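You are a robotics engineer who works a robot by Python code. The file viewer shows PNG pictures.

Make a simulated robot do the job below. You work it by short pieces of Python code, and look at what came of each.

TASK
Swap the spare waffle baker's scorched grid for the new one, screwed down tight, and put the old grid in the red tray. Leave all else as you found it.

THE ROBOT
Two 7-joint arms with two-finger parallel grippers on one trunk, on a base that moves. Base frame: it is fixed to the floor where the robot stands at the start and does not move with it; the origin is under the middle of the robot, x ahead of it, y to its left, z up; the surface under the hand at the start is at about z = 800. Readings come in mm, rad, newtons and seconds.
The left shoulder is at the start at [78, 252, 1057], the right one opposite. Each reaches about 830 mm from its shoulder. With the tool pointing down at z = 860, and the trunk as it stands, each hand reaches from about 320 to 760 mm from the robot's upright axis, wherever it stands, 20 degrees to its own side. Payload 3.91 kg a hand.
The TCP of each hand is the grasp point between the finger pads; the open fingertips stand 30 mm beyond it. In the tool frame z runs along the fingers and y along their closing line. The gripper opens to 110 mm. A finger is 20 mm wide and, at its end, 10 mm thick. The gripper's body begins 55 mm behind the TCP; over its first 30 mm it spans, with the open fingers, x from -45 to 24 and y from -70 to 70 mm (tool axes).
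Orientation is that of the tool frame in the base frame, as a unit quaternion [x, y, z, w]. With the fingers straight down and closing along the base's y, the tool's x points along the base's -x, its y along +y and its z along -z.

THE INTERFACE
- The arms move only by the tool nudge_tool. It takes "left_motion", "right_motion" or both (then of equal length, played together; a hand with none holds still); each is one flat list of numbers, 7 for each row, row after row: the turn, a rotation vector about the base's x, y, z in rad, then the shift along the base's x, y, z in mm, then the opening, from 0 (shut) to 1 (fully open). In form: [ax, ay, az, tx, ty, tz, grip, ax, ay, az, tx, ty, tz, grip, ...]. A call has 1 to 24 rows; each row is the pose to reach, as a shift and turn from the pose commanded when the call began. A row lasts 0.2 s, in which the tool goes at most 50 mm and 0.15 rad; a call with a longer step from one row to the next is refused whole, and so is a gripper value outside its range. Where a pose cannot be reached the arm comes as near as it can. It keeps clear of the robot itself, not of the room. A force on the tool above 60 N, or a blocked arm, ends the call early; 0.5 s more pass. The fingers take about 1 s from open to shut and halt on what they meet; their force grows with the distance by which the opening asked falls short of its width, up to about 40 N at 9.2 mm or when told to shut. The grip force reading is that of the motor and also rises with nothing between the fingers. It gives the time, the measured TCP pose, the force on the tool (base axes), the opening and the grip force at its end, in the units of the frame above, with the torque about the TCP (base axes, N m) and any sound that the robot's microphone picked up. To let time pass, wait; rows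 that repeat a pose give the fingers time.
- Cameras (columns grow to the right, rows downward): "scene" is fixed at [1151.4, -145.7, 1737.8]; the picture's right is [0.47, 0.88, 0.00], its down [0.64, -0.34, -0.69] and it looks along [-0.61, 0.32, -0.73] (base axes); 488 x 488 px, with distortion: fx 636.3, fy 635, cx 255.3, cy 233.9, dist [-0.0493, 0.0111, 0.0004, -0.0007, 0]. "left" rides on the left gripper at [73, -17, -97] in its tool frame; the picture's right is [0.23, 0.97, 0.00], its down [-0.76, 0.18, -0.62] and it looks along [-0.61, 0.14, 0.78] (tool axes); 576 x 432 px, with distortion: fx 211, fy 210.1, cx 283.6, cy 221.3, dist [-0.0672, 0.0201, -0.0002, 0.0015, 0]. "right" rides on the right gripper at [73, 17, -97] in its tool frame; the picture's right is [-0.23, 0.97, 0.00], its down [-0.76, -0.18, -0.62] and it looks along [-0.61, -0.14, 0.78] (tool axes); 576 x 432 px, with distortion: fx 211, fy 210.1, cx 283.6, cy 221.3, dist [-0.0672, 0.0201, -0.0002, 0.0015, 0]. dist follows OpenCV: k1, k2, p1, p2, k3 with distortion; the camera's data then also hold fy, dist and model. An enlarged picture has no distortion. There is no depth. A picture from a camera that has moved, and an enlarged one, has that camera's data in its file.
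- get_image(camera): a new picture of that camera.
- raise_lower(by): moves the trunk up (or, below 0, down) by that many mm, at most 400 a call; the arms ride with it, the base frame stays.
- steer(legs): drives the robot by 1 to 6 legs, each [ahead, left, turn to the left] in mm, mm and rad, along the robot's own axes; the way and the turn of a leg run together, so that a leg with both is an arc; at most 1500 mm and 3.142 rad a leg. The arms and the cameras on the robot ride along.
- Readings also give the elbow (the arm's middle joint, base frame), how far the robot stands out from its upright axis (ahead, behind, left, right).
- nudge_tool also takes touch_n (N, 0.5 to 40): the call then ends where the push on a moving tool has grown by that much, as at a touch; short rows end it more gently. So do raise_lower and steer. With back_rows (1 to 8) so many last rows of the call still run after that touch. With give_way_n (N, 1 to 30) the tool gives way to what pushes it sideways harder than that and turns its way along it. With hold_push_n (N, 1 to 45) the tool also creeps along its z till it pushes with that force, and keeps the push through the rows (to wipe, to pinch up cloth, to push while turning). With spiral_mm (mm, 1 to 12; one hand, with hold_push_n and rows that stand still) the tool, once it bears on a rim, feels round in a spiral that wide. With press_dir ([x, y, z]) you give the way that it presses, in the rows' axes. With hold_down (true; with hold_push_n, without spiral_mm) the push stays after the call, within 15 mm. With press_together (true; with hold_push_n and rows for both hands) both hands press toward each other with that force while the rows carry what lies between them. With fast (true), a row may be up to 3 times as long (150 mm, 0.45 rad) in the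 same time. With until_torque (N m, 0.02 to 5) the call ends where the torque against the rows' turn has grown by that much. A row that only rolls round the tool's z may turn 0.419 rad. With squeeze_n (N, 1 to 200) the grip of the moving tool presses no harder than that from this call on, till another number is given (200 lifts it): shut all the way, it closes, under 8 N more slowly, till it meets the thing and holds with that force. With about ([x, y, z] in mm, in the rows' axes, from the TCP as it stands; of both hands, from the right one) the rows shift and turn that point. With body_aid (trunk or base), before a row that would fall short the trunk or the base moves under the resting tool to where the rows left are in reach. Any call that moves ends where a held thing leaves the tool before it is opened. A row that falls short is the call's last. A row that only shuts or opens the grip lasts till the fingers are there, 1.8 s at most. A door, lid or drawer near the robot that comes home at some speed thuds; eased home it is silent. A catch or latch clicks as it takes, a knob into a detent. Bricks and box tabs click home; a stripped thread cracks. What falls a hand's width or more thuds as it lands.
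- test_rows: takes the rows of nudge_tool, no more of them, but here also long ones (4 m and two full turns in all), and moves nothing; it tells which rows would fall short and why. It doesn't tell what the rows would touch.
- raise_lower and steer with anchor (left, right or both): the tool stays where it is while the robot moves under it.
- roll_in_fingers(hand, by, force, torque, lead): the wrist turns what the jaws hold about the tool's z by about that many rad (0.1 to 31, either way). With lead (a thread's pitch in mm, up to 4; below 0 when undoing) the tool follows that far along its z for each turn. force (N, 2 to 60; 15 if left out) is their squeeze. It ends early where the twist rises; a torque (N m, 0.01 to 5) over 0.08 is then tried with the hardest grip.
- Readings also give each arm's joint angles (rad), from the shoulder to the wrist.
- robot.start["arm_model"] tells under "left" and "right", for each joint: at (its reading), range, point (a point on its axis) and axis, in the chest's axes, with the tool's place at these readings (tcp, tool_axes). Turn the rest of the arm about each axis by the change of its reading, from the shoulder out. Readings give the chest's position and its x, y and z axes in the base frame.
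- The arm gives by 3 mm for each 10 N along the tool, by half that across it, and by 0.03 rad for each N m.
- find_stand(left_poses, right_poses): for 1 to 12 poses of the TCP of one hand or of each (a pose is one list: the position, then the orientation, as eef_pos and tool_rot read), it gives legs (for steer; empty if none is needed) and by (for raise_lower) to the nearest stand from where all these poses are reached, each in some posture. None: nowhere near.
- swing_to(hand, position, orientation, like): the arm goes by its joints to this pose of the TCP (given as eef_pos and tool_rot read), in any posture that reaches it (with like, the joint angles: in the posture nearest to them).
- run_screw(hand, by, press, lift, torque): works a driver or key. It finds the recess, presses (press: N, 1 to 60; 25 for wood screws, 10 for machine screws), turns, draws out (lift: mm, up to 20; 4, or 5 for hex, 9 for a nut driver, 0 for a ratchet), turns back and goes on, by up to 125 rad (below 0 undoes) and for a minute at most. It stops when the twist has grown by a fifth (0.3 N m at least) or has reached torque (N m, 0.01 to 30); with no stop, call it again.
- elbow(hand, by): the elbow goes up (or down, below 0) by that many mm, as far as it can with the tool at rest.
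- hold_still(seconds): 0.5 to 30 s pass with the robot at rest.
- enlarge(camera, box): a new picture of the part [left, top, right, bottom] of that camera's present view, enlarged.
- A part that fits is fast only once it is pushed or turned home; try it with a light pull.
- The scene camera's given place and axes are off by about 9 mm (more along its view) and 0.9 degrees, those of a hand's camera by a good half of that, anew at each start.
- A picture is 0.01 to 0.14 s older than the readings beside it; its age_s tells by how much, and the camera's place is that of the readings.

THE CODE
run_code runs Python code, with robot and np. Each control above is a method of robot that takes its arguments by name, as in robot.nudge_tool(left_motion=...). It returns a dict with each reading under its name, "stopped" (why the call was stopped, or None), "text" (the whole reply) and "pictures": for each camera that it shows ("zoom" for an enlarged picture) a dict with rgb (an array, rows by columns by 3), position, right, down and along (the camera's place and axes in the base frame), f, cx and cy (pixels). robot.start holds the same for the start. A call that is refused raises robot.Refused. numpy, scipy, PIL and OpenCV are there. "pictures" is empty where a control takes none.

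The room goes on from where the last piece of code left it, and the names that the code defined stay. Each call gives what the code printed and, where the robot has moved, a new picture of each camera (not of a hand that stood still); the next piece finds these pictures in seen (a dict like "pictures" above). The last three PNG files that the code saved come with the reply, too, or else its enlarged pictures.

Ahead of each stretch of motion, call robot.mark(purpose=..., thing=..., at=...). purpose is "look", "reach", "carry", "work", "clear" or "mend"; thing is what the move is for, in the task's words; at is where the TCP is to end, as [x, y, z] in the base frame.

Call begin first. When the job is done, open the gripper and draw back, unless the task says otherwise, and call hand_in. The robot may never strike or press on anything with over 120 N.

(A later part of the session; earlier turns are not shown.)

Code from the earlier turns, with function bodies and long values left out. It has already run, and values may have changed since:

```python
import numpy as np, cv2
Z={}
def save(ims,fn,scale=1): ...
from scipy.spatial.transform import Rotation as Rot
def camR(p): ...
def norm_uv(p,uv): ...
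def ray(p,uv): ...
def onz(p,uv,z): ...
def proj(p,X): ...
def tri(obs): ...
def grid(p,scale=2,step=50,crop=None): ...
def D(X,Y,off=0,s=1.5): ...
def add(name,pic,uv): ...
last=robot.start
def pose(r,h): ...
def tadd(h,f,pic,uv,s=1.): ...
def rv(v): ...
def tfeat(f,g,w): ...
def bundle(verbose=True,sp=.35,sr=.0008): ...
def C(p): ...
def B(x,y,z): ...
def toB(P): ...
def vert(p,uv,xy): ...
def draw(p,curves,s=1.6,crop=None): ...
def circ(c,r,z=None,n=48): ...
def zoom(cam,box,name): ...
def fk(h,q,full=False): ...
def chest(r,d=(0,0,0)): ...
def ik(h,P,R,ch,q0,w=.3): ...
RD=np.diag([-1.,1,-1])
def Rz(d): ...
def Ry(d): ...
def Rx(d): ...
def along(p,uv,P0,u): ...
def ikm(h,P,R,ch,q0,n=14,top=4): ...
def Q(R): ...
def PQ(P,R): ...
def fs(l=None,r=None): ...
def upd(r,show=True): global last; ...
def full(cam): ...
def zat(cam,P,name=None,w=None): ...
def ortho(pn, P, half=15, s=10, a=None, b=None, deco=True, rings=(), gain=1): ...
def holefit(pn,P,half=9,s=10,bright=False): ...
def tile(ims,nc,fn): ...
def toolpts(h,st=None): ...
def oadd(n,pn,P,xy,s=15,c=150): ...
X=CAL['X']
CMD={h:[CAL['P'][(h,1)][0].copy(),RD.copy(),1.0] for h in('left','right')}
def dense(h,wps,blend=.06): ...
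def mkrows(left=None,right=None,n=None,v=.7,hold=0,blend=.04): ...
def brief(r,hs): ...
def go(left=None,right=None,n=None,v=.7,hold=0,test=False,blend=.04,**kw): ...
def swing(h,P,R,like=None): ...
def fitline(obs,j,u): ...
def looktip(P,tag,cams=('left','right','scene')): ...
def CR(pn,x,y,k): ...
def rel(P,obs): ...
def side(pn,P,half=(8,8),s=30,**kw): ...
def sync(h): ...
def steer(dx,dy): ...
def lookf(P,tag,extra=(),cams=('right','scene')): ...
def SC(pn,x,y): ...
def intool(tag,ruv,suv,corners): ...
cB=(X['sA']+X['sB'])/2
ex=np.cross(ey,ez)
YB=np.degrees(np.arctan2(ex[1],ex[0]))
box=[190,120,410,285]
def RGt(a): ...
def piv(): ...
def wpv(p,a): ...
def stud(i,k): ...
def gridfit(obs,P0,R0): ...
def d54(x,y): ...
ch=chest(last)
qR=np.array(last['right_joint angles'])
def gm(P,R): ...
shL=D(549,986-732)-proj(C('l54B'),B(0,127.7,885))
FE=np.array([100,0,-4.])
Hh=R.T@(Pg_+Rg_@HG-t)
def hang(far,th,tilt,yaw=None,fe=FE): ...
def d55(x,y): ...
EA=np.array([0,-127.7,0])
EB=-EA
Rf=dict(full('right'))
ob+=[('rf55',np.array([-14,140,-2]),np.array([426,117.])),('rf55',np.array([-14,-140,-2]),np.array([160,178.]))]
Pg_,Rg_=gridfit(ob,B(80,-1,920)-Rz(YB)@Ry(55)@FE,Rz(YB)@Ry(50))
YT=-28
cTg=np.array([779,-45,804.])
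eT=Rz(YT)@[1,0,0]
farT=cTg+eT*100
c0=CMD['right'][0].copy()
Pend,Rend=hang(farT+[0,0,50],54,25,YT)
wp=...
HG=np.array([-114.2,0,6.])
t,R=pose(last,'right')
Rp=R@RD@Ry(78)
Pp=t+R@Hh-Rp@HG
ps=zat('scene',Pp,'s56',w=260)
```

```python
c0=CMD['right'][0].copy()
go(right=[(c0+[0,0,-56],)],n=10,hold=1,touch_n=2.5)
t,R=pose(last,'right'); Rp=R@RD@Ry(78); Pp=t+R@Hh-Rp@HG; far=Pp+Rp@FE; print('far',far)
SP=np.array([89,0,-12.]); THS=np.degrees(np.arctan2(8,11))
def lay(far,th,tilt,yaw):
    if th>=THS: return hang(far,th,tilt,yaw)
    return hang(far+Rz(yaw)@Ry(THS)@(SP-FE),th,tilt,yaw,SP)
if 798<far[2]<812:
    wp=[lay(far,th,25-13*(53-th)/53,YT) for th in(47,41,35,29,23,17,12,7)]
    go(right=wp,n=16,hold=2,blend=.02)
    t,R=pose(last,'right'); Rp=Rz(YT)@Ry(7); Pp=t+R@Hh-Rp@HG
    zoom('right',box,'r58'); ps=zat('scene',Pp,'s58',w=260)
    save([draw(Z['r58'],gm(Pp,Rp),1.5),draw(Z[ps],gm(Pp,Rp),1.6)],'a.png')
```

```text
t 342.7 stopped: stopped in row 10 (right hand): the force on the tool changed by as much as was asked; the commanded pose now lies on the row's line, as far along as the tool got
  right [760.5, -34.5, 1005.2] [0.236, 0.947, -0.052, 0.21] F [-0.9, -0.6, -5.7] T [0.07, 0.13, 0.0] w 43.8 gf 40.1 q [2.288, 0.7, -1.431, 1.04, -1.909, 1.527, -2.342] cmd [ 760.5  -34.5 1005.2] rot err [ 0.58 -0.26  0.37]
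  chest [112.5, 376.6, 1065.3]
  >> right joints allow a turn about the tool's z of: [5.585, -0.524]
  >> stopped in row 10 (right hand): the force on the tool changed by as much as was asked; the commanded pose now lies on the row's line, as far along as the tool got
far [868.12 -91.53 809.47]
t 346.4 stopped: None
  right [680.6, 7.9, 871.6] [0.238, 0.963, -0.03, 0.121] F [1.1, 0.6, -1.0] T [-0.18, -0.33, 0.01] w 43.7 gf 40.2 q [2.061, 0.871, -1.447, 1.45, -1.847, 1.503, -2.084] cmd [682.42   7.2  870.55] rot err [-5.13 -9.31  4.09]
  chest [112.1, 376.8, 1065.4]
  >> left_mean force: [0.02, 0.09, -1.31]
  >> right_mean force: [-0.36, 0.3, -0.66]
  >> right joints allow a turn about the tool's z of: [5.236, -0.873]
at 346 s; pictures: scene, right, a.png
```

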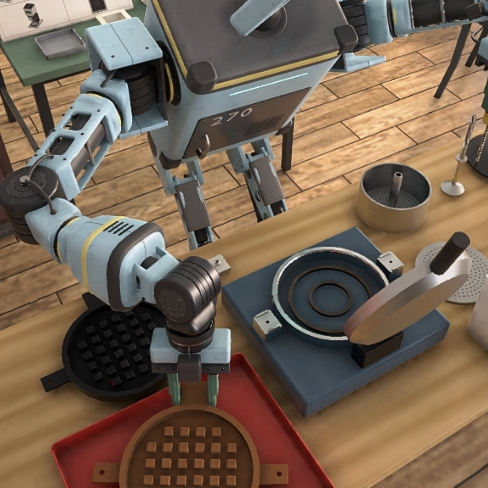

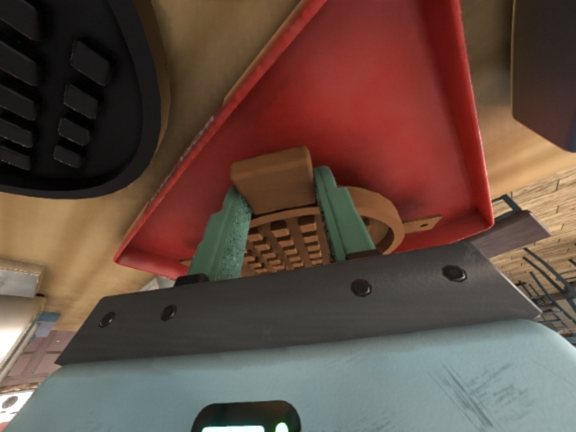

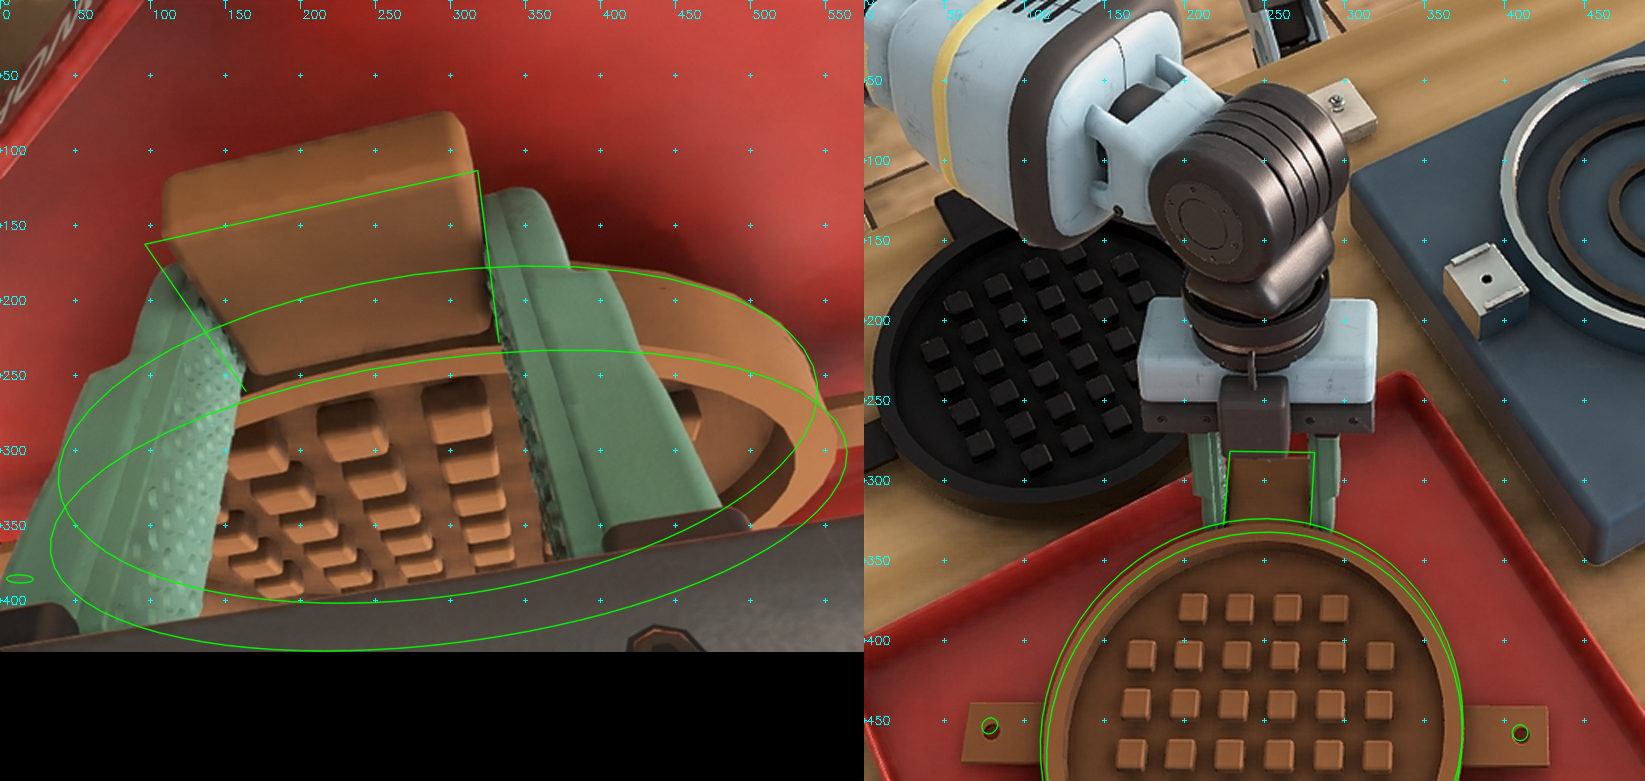

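```python
c0=CMD['right'][0].copy()
go(right=[(c0-eT*3+[0,0,-38],Rz(YT)@Ry(-12)@RD)],n=8,hold=1,touch_n=4)
print(last['right_eef_pos'])
if last['right_eef_pos'][2]<846:
    robot.mark(purpose='clear',thing='scorched grid',at=(CMD['right'][0]+[0,0,60]).tolist())
    go(right=[(None,None,.51)],n=1)
zoom('right',box,'r60'); ps=zat('scene',Pp,'s60',w=260)
save([grid(Z['r60'],1.5),grid(Z[ps],1.6)],'a.png')
```

```text
t 348.4 stopped: stopped in row 7 (right hand): the force on the tool changed by as much as was asked; the commanded pose now lies on the row's line, as far along as the tool got
  right [679.5, 9.0, 847.0] [0.238, 0.964, -0.028, 0.111] F [0.2, -0.5, -3.2] T [0.0, 0.01, 0.04] w 43.7 gf 39.9 q [2.021, 0.866, -1.454, 1.436, -1.85, 1.473, -2.084] cmd [679.5   9.  847. ] rot err [-10.42 -17.25   4.48]
  chest [112.2, 376.7, 1065.3]
  >> right joints allow a turn about the tool's z of: [5.236, -0.873]
  >> stopped in row 7 (right hand): the force on the tool changed by as much as was asked; the commanded pose now lies on the row's line, as far along as the tool got
[679.5, 9.0, 847.0]
at 348 s; pictures: scene, right, a.png
```

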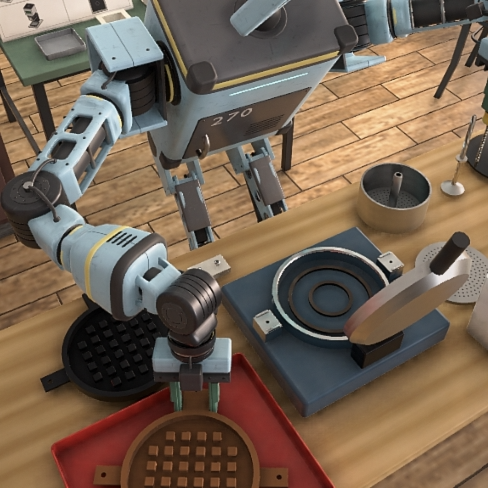

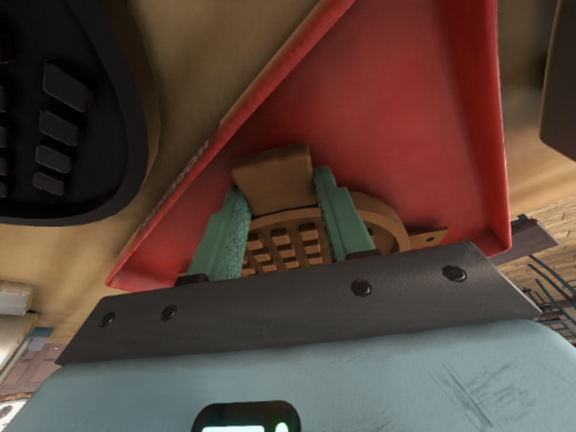

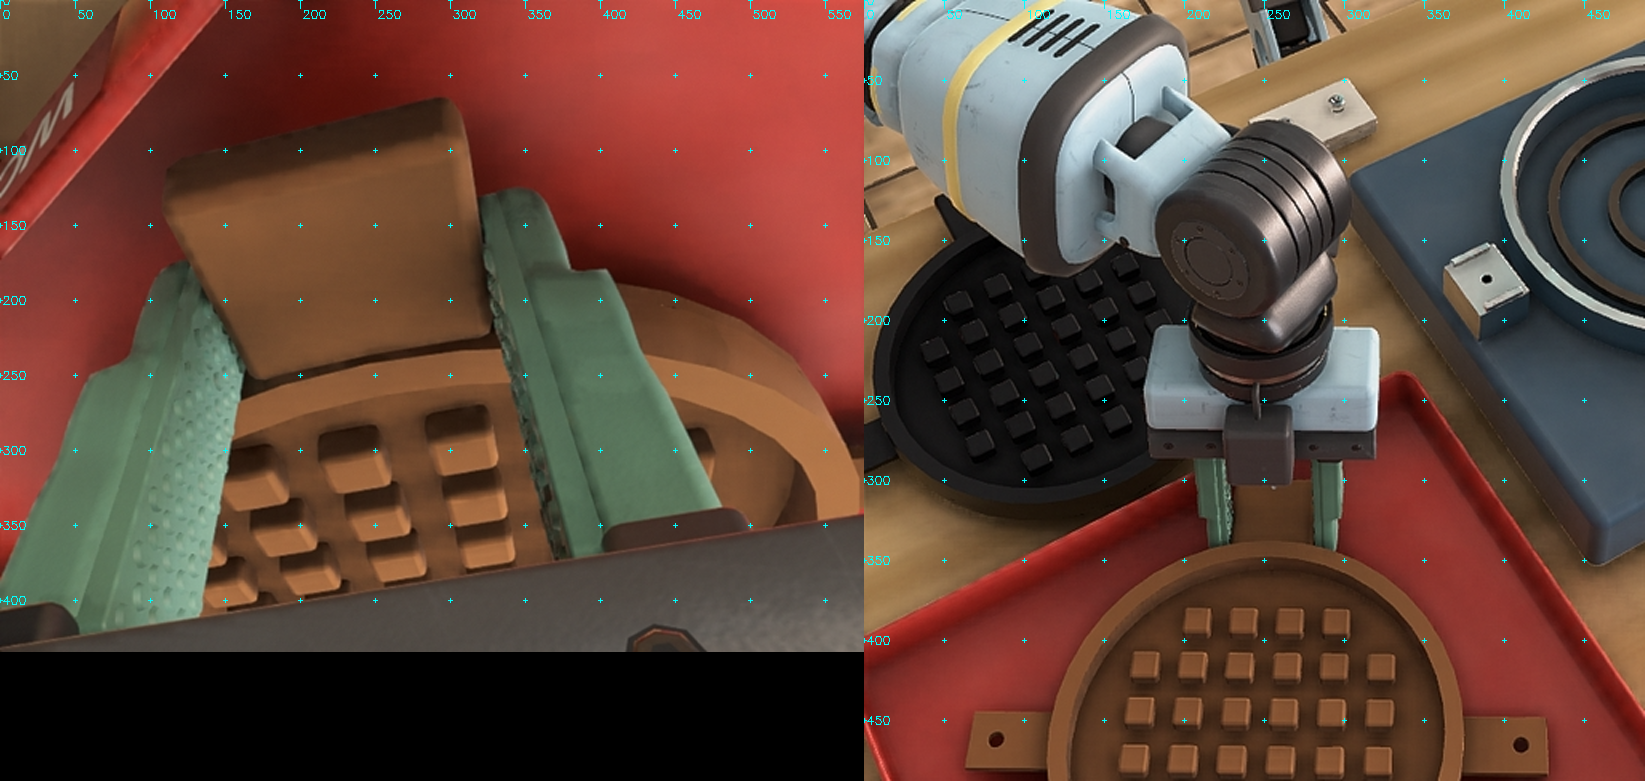

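```python
robot.mark(purpose='clear',thing='scorched grid',at=(CMD['right'][0]+[0,0,60]).tolist())
go(right=[(CMD['right'][0]+[0,0,-1.5],None,.51)],n=1)
cN=(X['nA']+X['nB'])/2; dN=X['nB']-X['nA']; YN=np.degrees(np.arctan2(-dN[0],dN[1])); eN=Rz(YN)@[1,0,0]; print(cN,YN)
RN=Rz(YN)@Ry(-15)@RD; PN=cN+eN*(-117)+[0,0,25]
robot.mark(purpose='reach',thing='new grid',at=PN.tolist())
c0=CMD['right'][0].copy()
wp=[(c0+[-4,2,45],),(c0+[-50,-5,70],),(PN+[0,0,65],RN,.56),(PN+[-3,0,22],)]
go(right=wp,test=True)
go(right=wp,hold=1,blend=.03)
pr=zat('right',cN+eN*-105,'r62',w=230); ps=zat('scene',B(0,0,885),'s62',w=170); pn=zat('scene',cN+eN*-50,'s62n',w=190)
save([draw(Z[pr],gm(cN,Rz(YN)),1.5),draw(Z[pn],gm(cN,Rz(YN)),1.6)],'a.png')
save([draw(Z[ps],[circ(cB,100,885),circ(cB,93,885),[B(0,-127.7,885)],[B(0,127.7,885)]],2.4)],'b.png')
```

```text
t 349.7 stopped: None
  right [678.7, 9.6, 844.7] [0.24, 0.965, -0.026, 0.103] F [0.0, -0.1, 0.0] T [0.02, 0.0, 0.02] w 56.1 gf 0.1 q [2.016, 0.859, -1.452, 1.419, -1.838, 1.475, -2.094] cmd [679.5   9.  845.5] rot err [-2.25 -2.67  1.1 ]
  chest [112.1, 376.8, 1065.4]
  >> right joints allow a turn about the tool's z of: [5.236, -0.873]
[520.16 -56.4  813.27] 3.349128348792503
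every row is in reach
t 352.7 stopped: None
  right [400.5, -62.7, 860.1] [-0.028, 0.991, 0.003, 0.129] F [0.5, 0.1, 0.2] T [0.02, -0.01, 0.0] w 61.9 gf 0.0 q [1.979, 1.812, -1.475, 2.384, -1.723, 1.278, -2.601] cmd [400.36 -63.24 860.27] rot err [-1.45  2.87 -2.13]
  chest [110.1, 376.3, 1065.5]
  >> right joints allow a turn about the tool's z of: [5.585, -0.349]
at 353 s; pictures: scene, right, a.png, b.png
```

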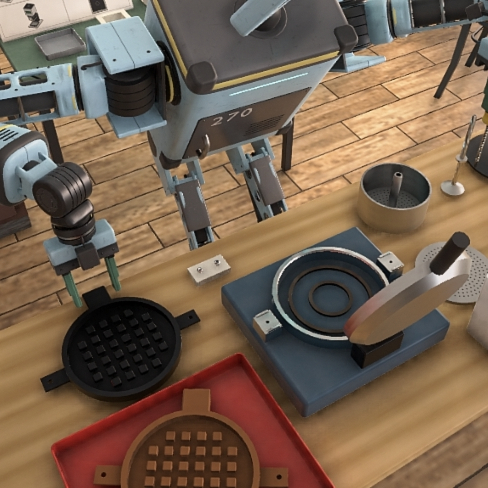

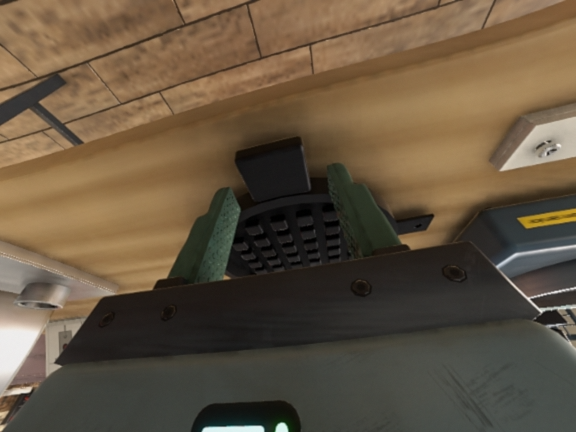

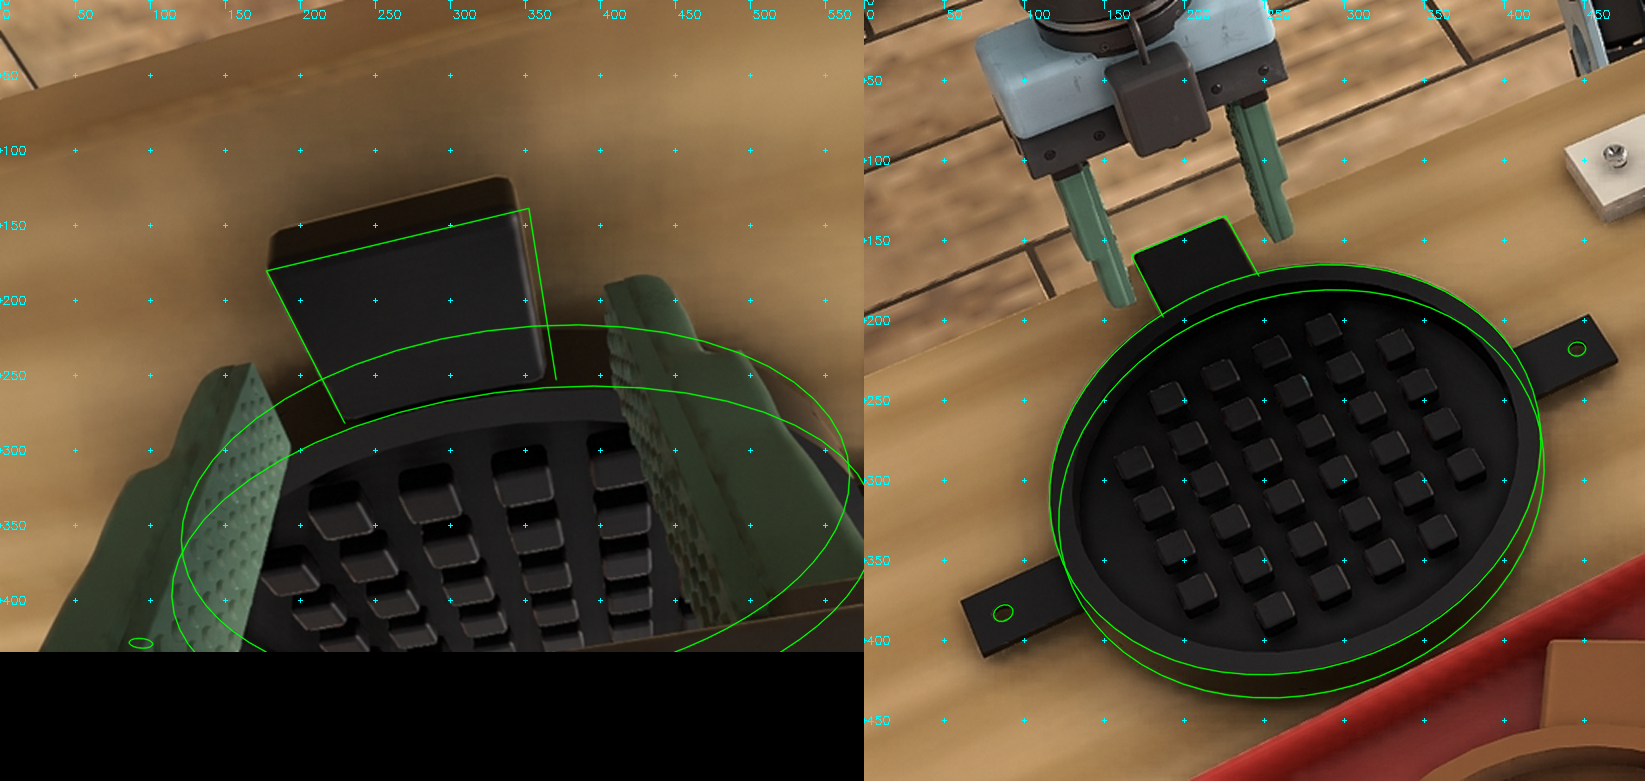

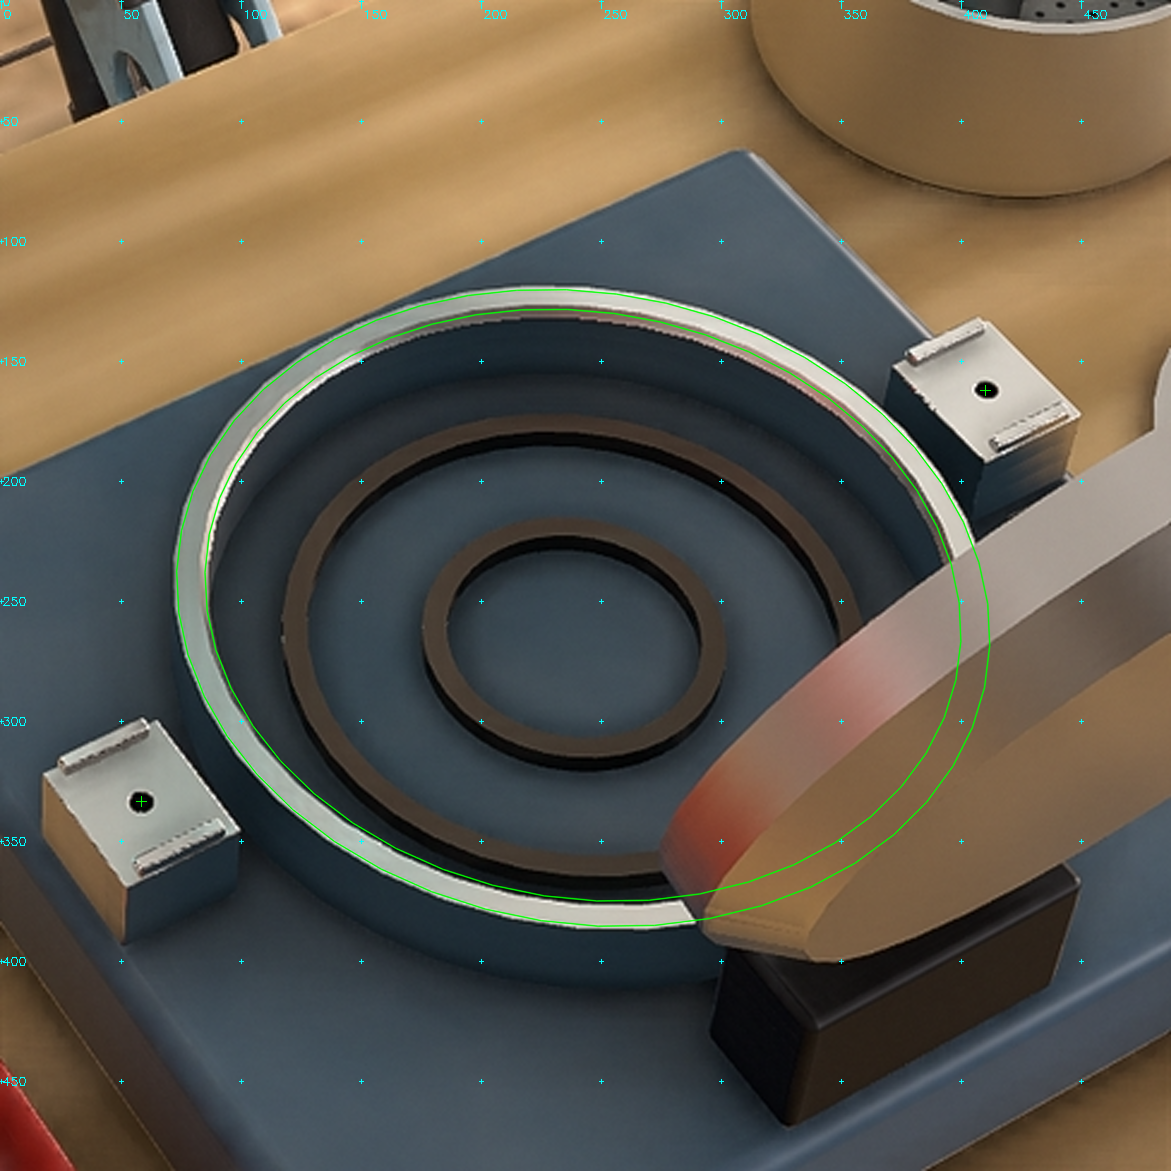

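```python
PN=PN+[0,-.5,0]
go(right=[(PN,)],n=4)
go(right=[(None,None,0)],n=1)
zoom('right',box,'r64')
HG=np.array([-116,0,5.]); Hh=RN.T@(cN+Rz(YN)@HG-PN); Hh[1]=0; print(Hh)
farN=cN+Rz(YN)@SP-Rz(YN)@Ry(THS)@(SP-FE)+[0,-.5,0]
robot.mark(purpose='carry',thing='new grid',at=B(-118,0,914).tolist())
wp=[lay(farN-eN*dx+[0,0,dz],th,15+13*th/50,YN) for th,dx,dz in[(8,0,0),(16,2,0),(24,5,0),(32,9,0),(40,13,0),(46,17,0),(50,22,8),(50,25,45)]]
go(right=wp,test=True,n=16,blend=.02)
go(right=wp,n=16,hold=3,blend=.02)
t,R=pose(last,'right'); Rp=R@RD@Ry(78); Pp=t+R@Hh-Rp@HG; print('far',Pp+Rp@FE)
zoom('right',[150,60,450,285],'r65'); ps=zat('scene',Pp,'s65',w=240)
save([draw(Z['r65'],gm(Pp,Rp),1.5),draw(Z[ps],gm(Pp,Rp),1.6)],'a.png')
```

```text
t 354.0 stopped: None
  right [404.4, -63.9, 837.7] [-0.028, 0.991, 0.003, 0.129] F [0.3, 0.3, -0.3] T [-0.03, -0.02, -0.04] w 61.9 gf 0.1 q [1.934, 1.796, -1.518, 2.367, -1.784, 1.211, -2.587] cmd [403.36 -63.74 838.27] rot err [-1.45  2.87 -2.13]
  chest [110.2, 376.3, 1065.5]
  >> right joints allow a turn about the tool's z of: [5.585, -0.349]
t 355.0 stopped: None
  right [404.5, -64.4, 837.6] [-0.03, 0.991, 0.003, 0.129] F [-1.4, 0.0, 1.0] T [-0.12, -0.27, -0.03] w 43.8 gf 39.9 q [1.932, 1.796, -1.517, 2.365, -1.782, 1.211, -2.594] cmd [403.36 -63.74 838.27] rot err [-1.97  2.85  1.84]
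  chest [110.2, 376.3, 1065.5]
  >> left_mean force: [0.06, 0.13, -1.02]
  >> right_mean force: [-0.21, 0.01, 0.15]
  >> right joints allow a turn about the tool's z of: [5.585, -0.349]
[ 4.18  0.   19.58]
every row is in reach
t 359.7 stopped: None
  right [461.6, -60.5, 1035.3] [-0.029, 0.97, 0.009, 0.241] F [-0.9, -0.1, -6.0] T [-0.03, 0.69, 0.03] w 43.9 gf 39.9 q [2.204, 1.632, -1.108, 2.204, -1.499, 1.569, -2.615] cmd [ 460.42  -60.4  1036.77] rot err [3.38 1.75 2.19]
  chest [110.5, 376.0, 1065.7]
  >> left_mean force: [-0.3, 0.1, -0.7]
  >> right_mean force: [0.1, 0.19, -6.09]
  >> right joints allow a turn about the tool's z of: [5.585, -0.349]
far [598.46 -51.52 844.58]
at 360 s; pictures: scene, right, a.png
```

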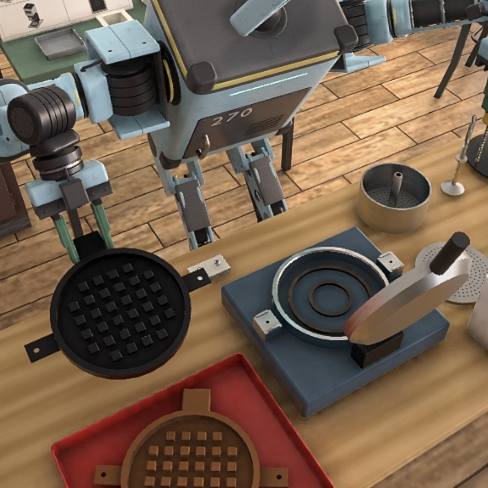

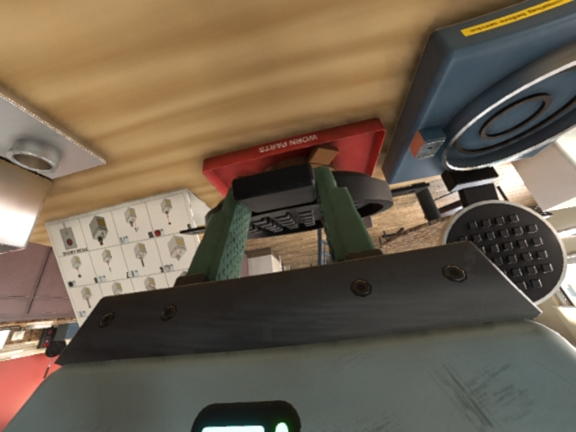

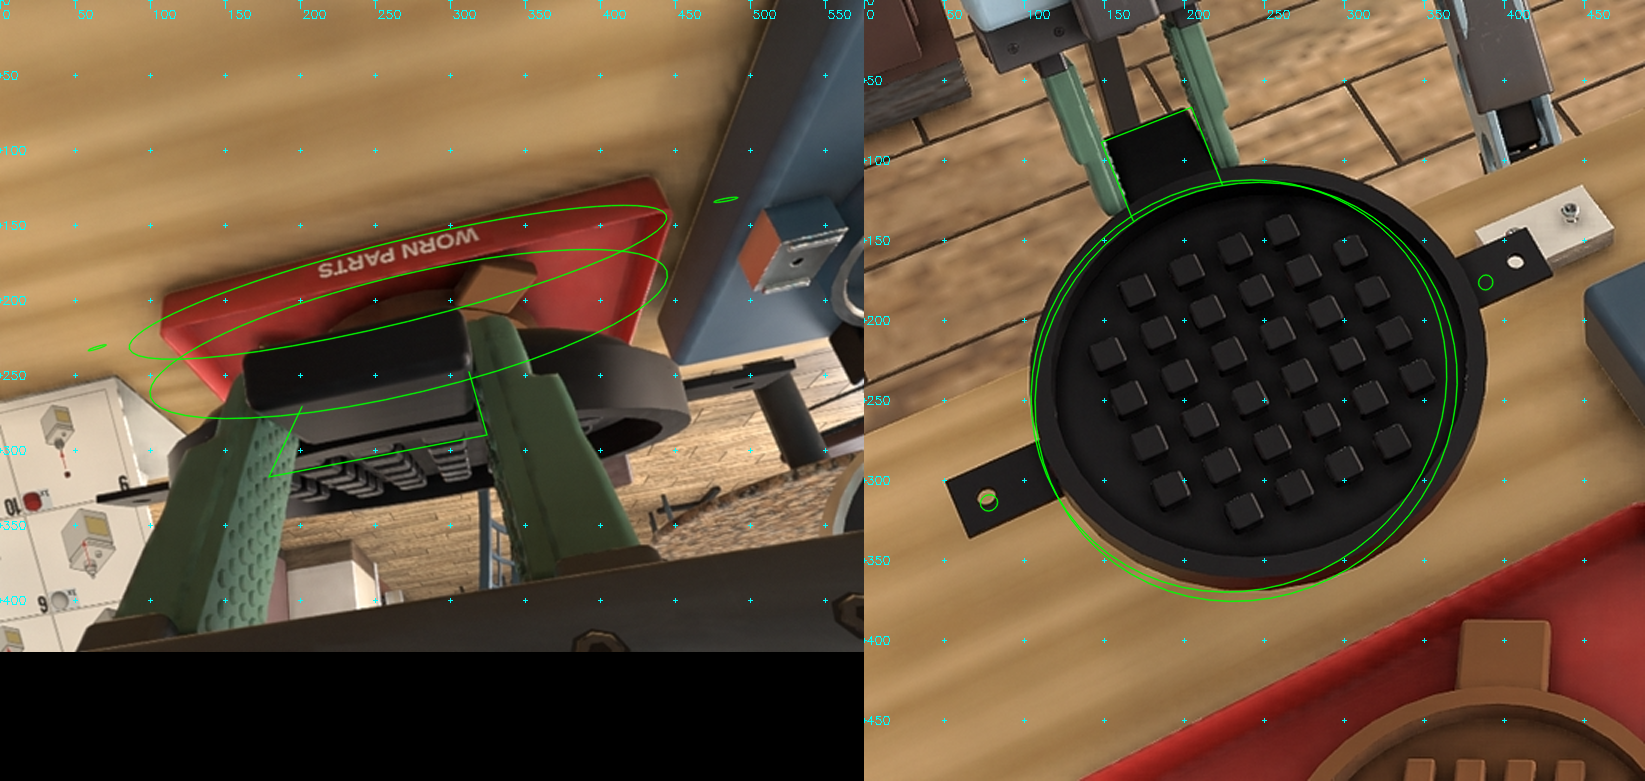

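```python
def d65(x,y): return D(x,y,864,1.6)
ob=[('s65',EA,d65(987,497)),('s65',EB,d65(1515,261)),('s65',stud(0,1),d65(1137,290)),('s65',stud(0,4),d65(1282,229)),('s65',stud(5,1),d65(1243,510)),('s65',stud(4,0),d65(1171,488)),('s65',stud(4,5),d65(1417,375)),('s65',stud(1,0),d65(1108,354)),('s65',stud(5,4),d65(1392,441)),
 ('r65',np.array([-136,-21,.5]),D(246,348)),('r65',np.array([-136,21,.5]),D(464,311)),('r65',np.array([-14,140,-4]),D(793,358)),('r65',np.array([-14,-140,-4]),D(97,496))]
Pg_,Rg_=gridfit(ob,Pp+[30,0,50],Rz(YN)@Ry(22))
for c in([-10,0,30],[10,0,30],Hh): print(c,Rg_.T@(t+R@np.array(c)-Pg_))
print('far flange',Pg_+Rg_@FE)
GH=(R.T@(Pg_-t),R.T@Rg_); print(GH[0],Rot.from_matrix(RD@GH[1]).as_euler('ZYX',True))
def rigid(far,th):
    Rg=Rz(YB)@Ry(th); Rh=Rg@GH[1].T; return (np.array(far)-Rg@FE-Rh@GH[0],Rh)
save([draw(Z['r65'],gm(Pg_,Rg_),1.5),draw(Z['s65'],gm(Pg_,Rg_),1.6)],'a.png')
```

```text
rms px 1.2264953341201374 centre [576.79 -52.78 981.19] [ -63.36 -339.25  981.19] ypr [ 3.4  14.74  0.35]
[-10, 0, 30] [-97.73  -0.73   7.67]
[10, 0, 30] [-112.44   -0.8    -5.88]
[ 4.18  0.   19.58] [-115.22   -0.77    5.72]
far flange [672.31 -47.08 951.87]
[-76.68   0.54 101.86] [-0.17 42.66  0.06]
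at 360 s; pictures: a.png
```

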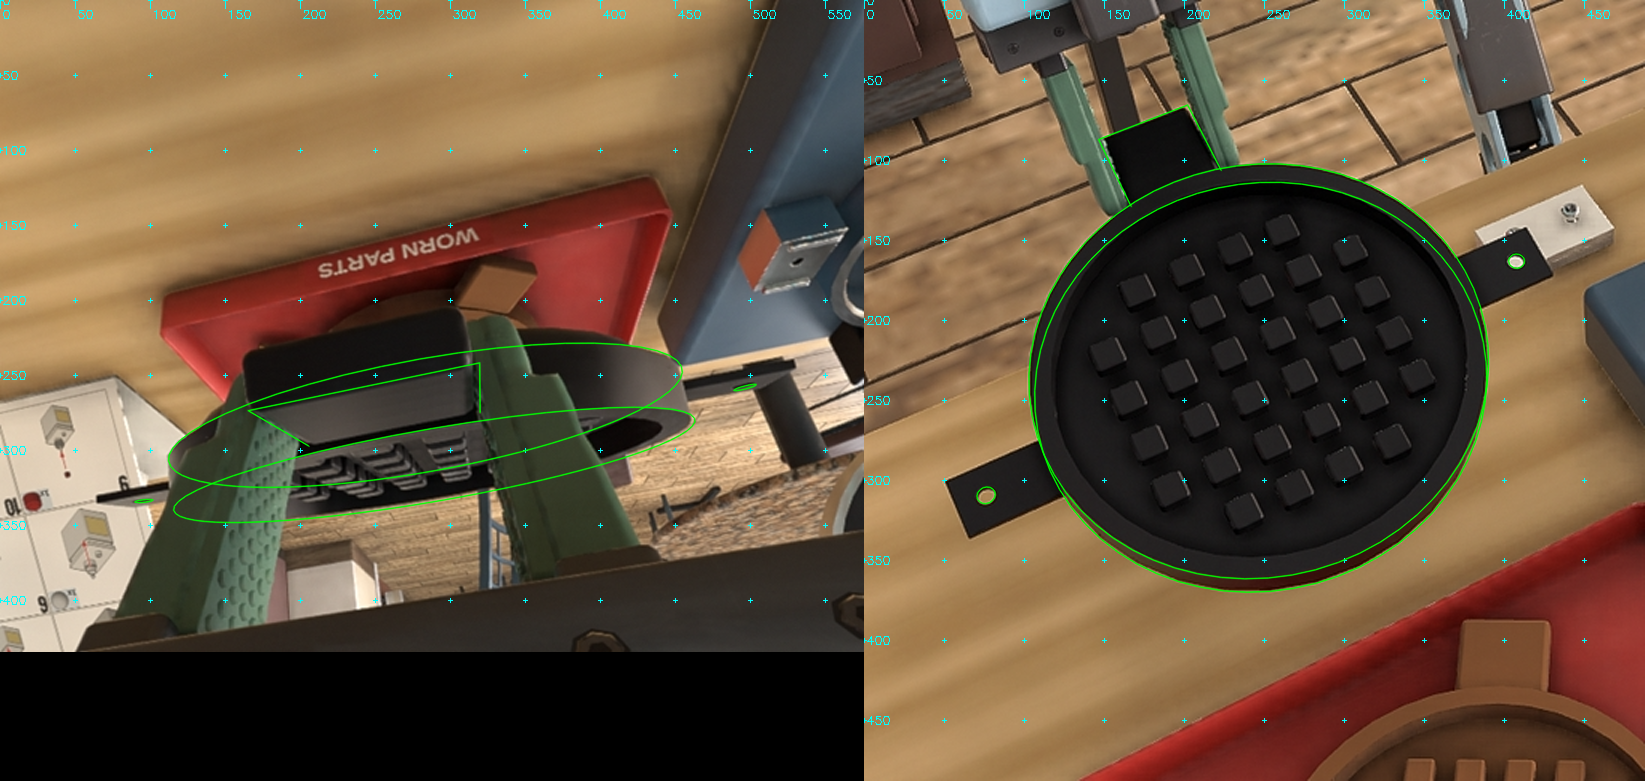

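```python
wp=[rigid(B(50,-270,945),28),rigid(B(70,-80,945),30),rigid(B(85,0,940),30),rigid(B(94,0,905),28)]
go(right=wp,test=True,n=18)
go(right=wp,n=18,hold=3,blend=.04)
t,R=pose(last,'right'); Rp=R@GH[1]; Pp=t+R@GH[0]; print('far',toB(Pp+Rp@FE))
def lookgrid(tag,Pp,Rp):
    p1=zat('scene',Pp+Rp@EA,'s%sA'%tag);p2=zat('scene',Pp+Rp@EB,'s%sB'%tag);p3=zat('left',Pp+Rp@EB,'l%sB'%tag);zoom('right',[150,60,450,285],'r'+tag)
    ims=[]
    for p in(p1,p2,p3,'r'+tag):
        q=dict(Z[p]); q['rgb']=(255*(q['rgb']/255.)**.7).astype(np.uint8); ims.append(draw(q,gm(Pp,Rp),1.5))
    tile(ims,2,'a.png')
lookgrid('66',Pp,Rp)
```

```text
every row is in reach
t 364.0 stopped: None
  right [527.5, 284.9, 1033.7] [-0.033, 0.991, 0.005, 0.127] F [0.4, 0.5, -5.2] T [-0.05, 0.56, 0.0] w 43.8 gf 39.3 q [2.44, 0.513, -1.412, 1.918, -1.47, 1.709, -1.791] cmd [ 527.95  283.45 1034.63] rot err [3.15 1.01 4.67]
  chest [110.5, 376.2, 1066.0]
  >> left_mean force: [0.06, -0.08, -0.76]
  >> right_mean force: [0.02, 0.01, -5.86]
  >> right joints allow a turn about the tool's z of: [4.887, -1.222]
far [ 93.52   2.76 903.93]
at 364 s; pictures: scene, right, a.png
```

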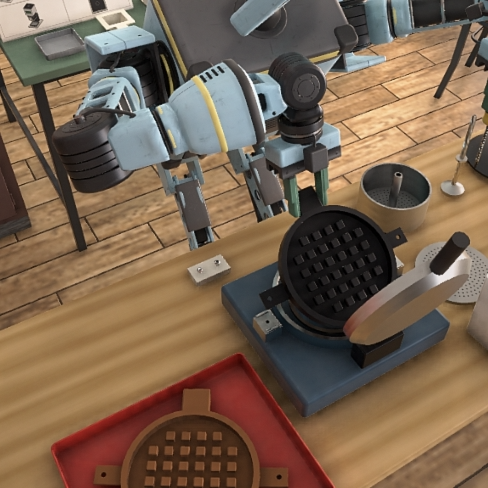

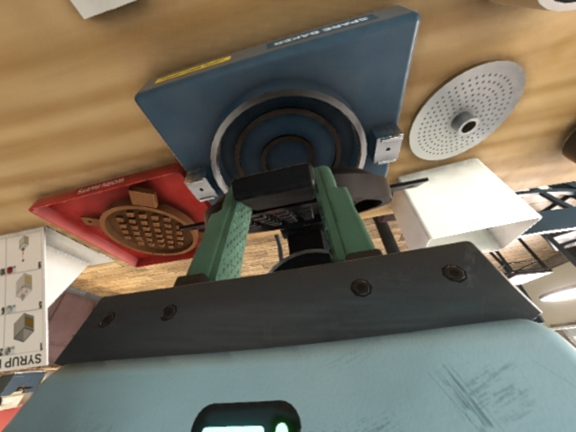

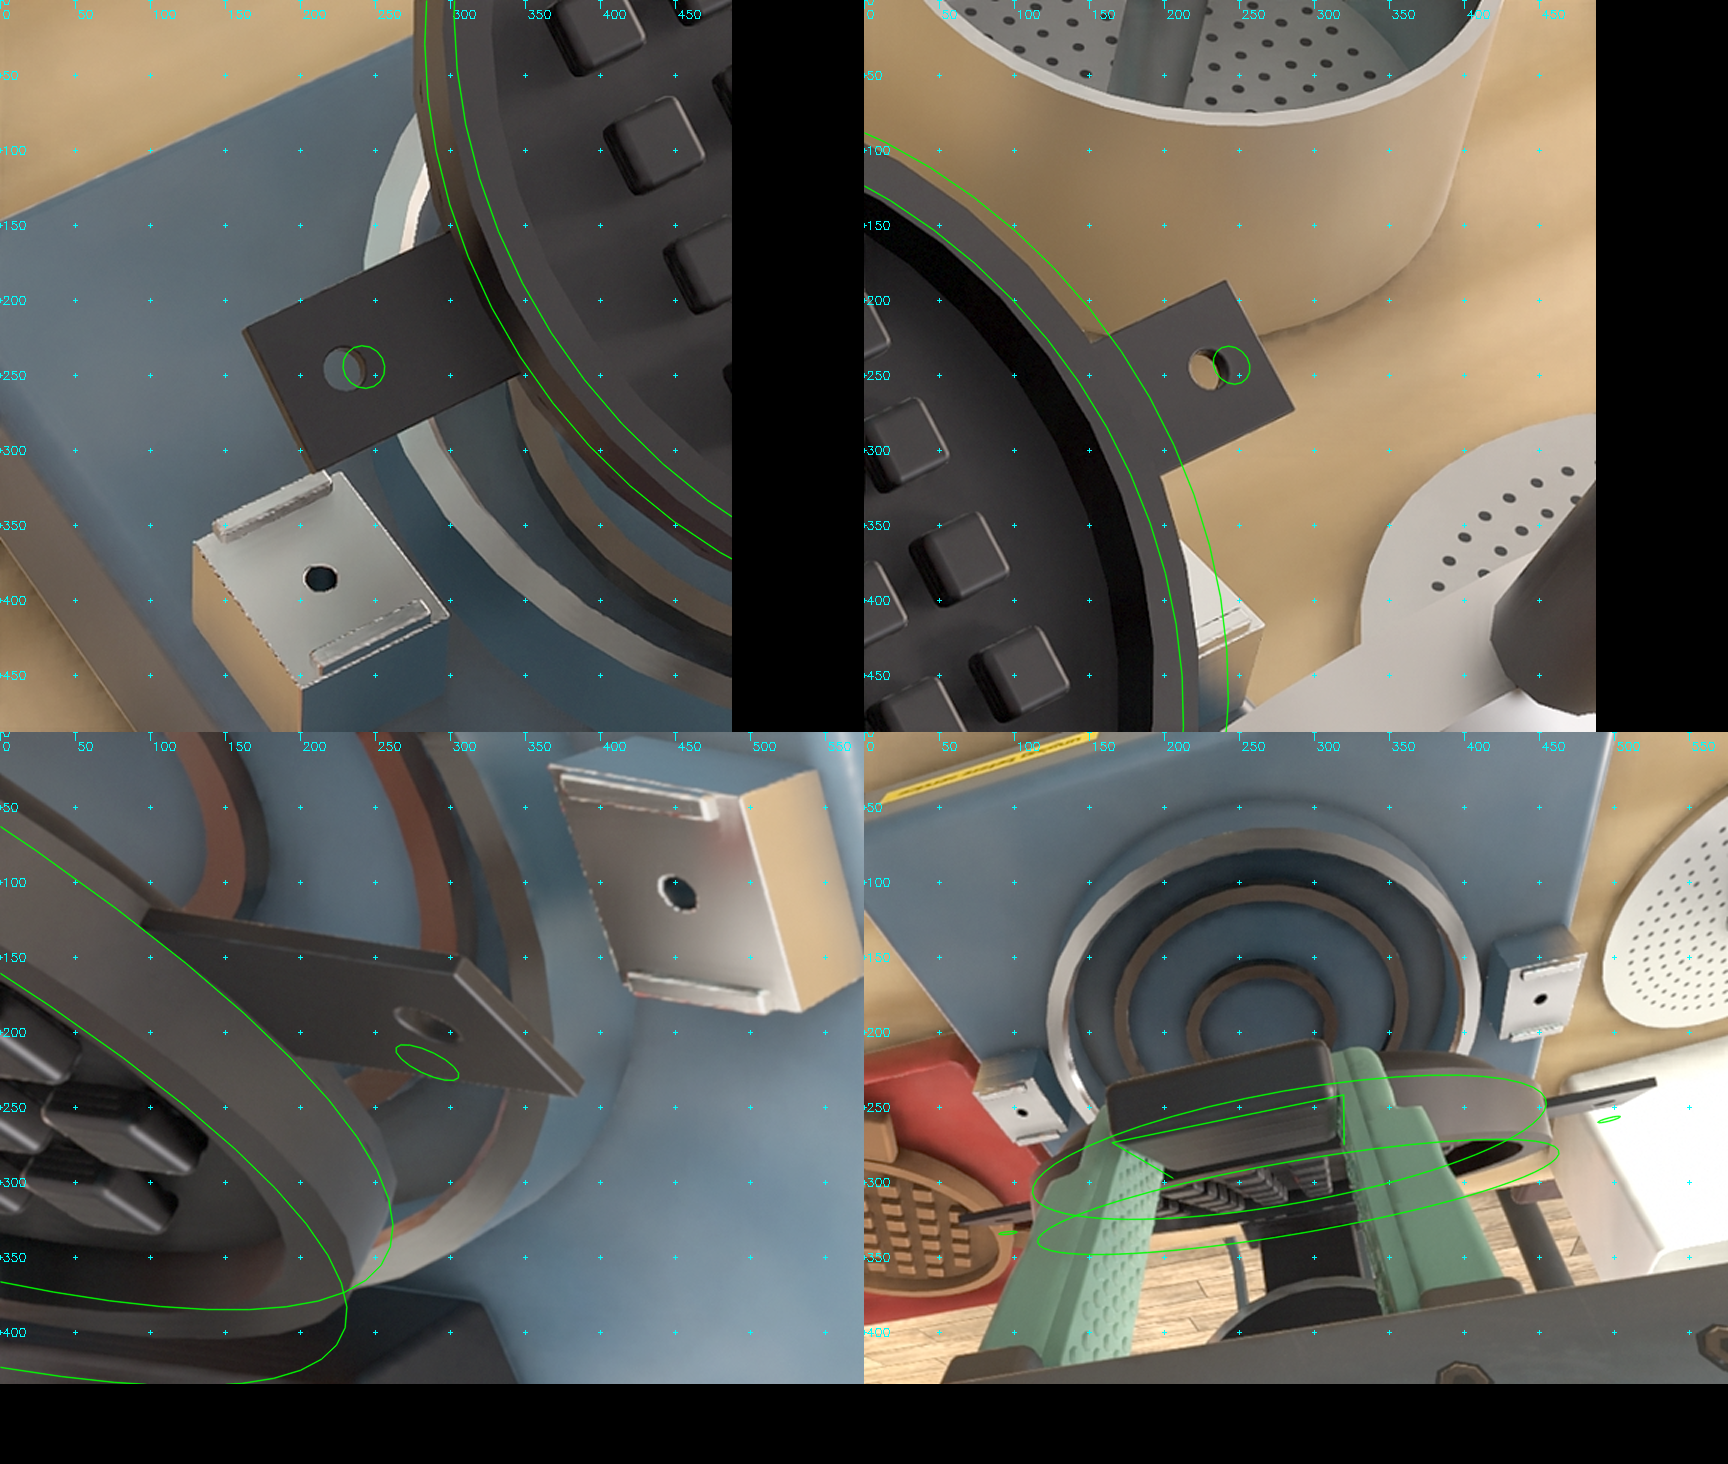

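```python
ob=[('s66A',EA,D(344,369)),('s66B',EB,D(1209,369,864)),('l66B',EB,D(428,1024-732)-shL)]*2+[('r66',np.array([-136,-21,.5]),D(1108,1082-732,864)),('r66',np.array([-136,21,.5]),D(1327,1040-732,864)),('r66',np.array([-14,140,-4]),D(1654,1077-732,864)),('r66',np.array([-14,-140,-4]),D(958,1217-732,864))]
Pg_,Rg_=gridfit(ob,Pp,Rp)
for c in([-10,0,30],[10,0,30],Hh): print(c,Rg_.T@(t+R@np.array(c)-Pg_))
print('far flange',toB(Pg_+Rg_@FE),'ears',toB(Pg_+Rg_@EA),toB(Pg_+Rg_@EB))
print('post holes in right cam',D(1022,1112-732,864)-proj(C('r66'),B(0,-127.7,885)),D(1540,999-732,864)-proj(C('r66'),B(0,127.7,885)))
tile([draw(Z[p],gm(Pg_,Rg_),1.3) for p in('s66A','s66B','l66B','r66')],2,'a.png')
```

```text
rms px 1.4668841486817632 centre [622.94 291.01 950.12] [  2.89   1.23 950.12] ypr [ 3.68 30.69  0.23]
[-10, 0, 30] [-96.54   0.15   9.06]
[10, 0, 30] [-110.61    0.06   -5.15]
[ 4.18  0.   19.58] [-113.92    0.09    6.31]
far flange [ 86.84   1.71 895.63] ears [   3.34 -126.47  949.68] [  2.45 128.93 950.56]
post holes in right cam [ 1.25 -0.65] [ 0.2  -0.83]
at 364 s; pictures: a.png
```

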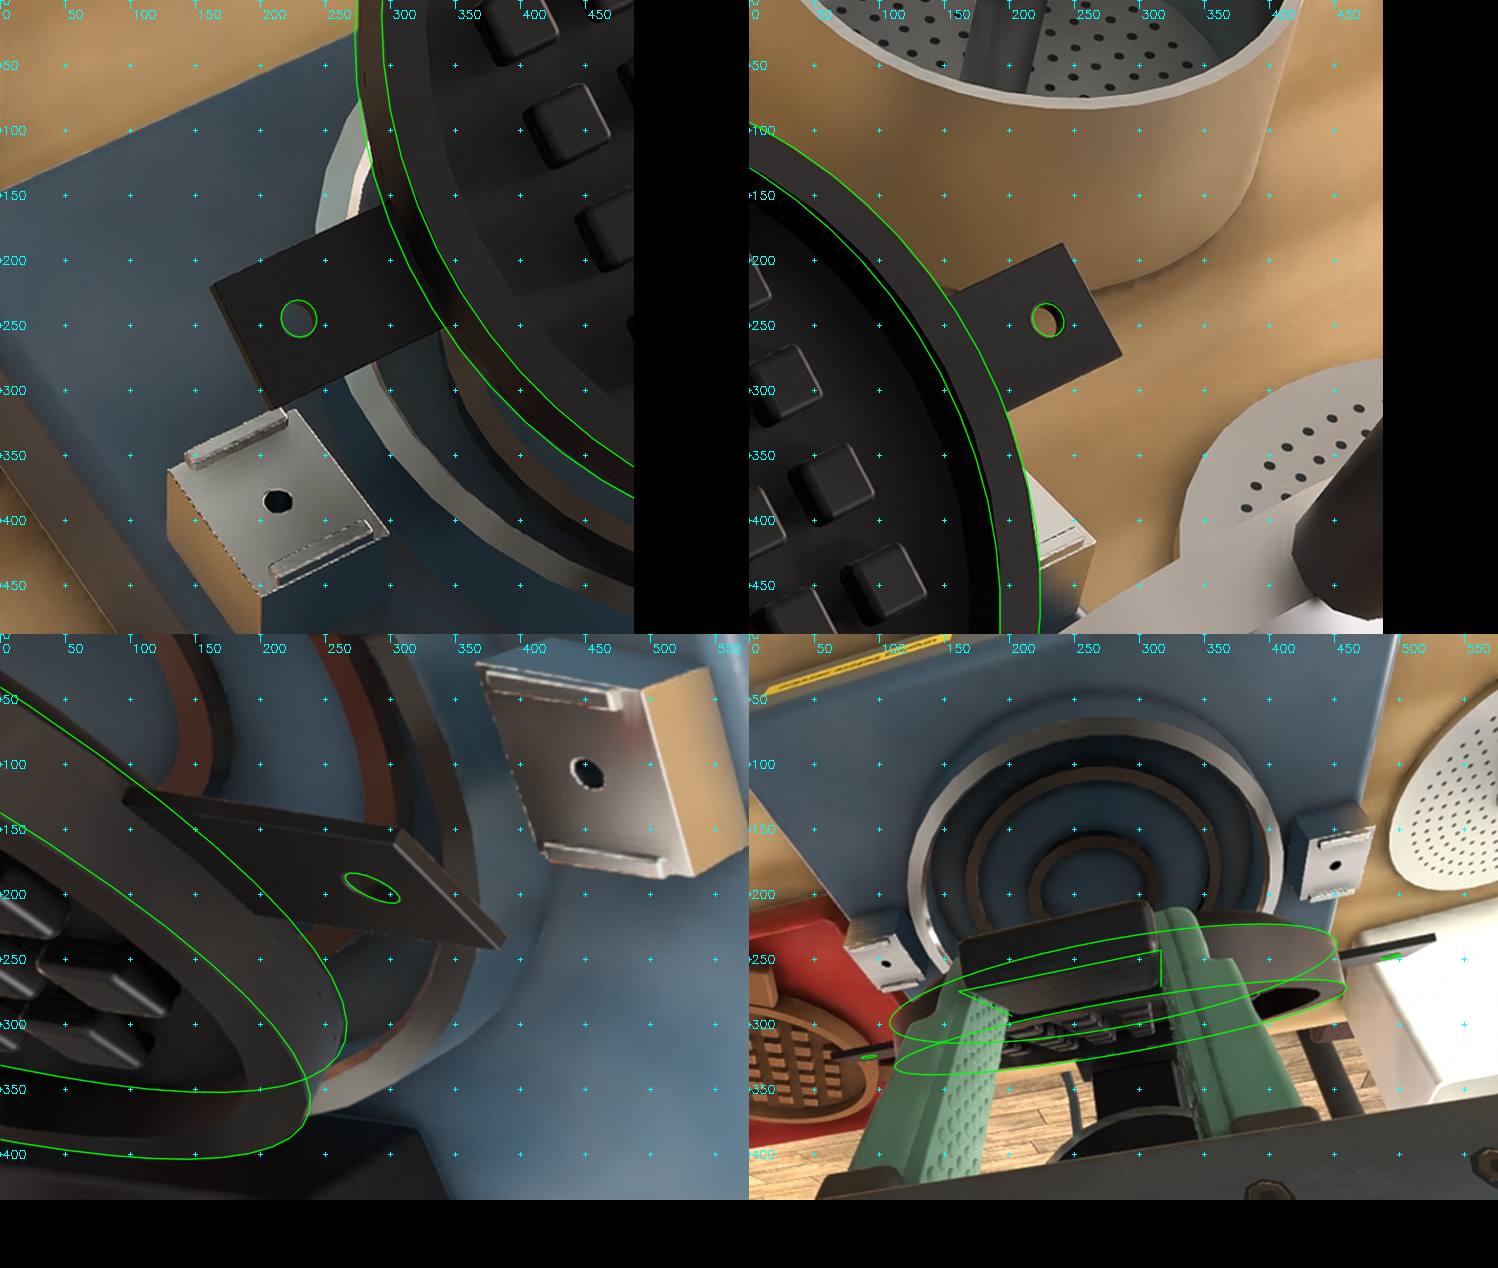

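```python
HG=np.array([-113.9,0,6.3])
wp=[hang(B(97,-.3,891),28,17.3),hang(B(98.5,-.3,885),26,19)]+[hang(B(x,-.3,885),th,a) for x,th,a in[(99,21,21),(99.5,15,22.5),(100,9,24),(100,4,25)]]
go(right=wp,test=True,n=14,blend=.015)
go(right=wp,n=14,hold=2,blend=.015)
t,R=pose(last,'right'); Rp=Rz(YB)@Ry(4); Pp=B(100,0,885)-Rp@FE
lookgrid('67',Pp,Rp)
```

```text
every row is in reach
t 367.3 stopped: None
  right [502.6, 283.5, 930.7] [-0.03, 0.974, 0.008, 0.226] F [0.5, 0.2, -0.8] T [-0.02, -0.38, -0.18] w 43.8 gf 40.2 q [2.306, 0.571, -1.578, 2.246, -1.869, 1.569, -1.524] cmd [503.19 282.43 929.71] rot err [  3.21 -19.57   3.28]
  chest [110.3, 376.2, 1065.3]
  >> left_mean force: [0.08, 0.31, -1.11]
  >> right_mean force: [1.04, -0.6, -0.8]
  >> right joints allow a turn about the tool's z of: [4.712, -1.396]
at 367 s; pictures: scene, right, a.png
```

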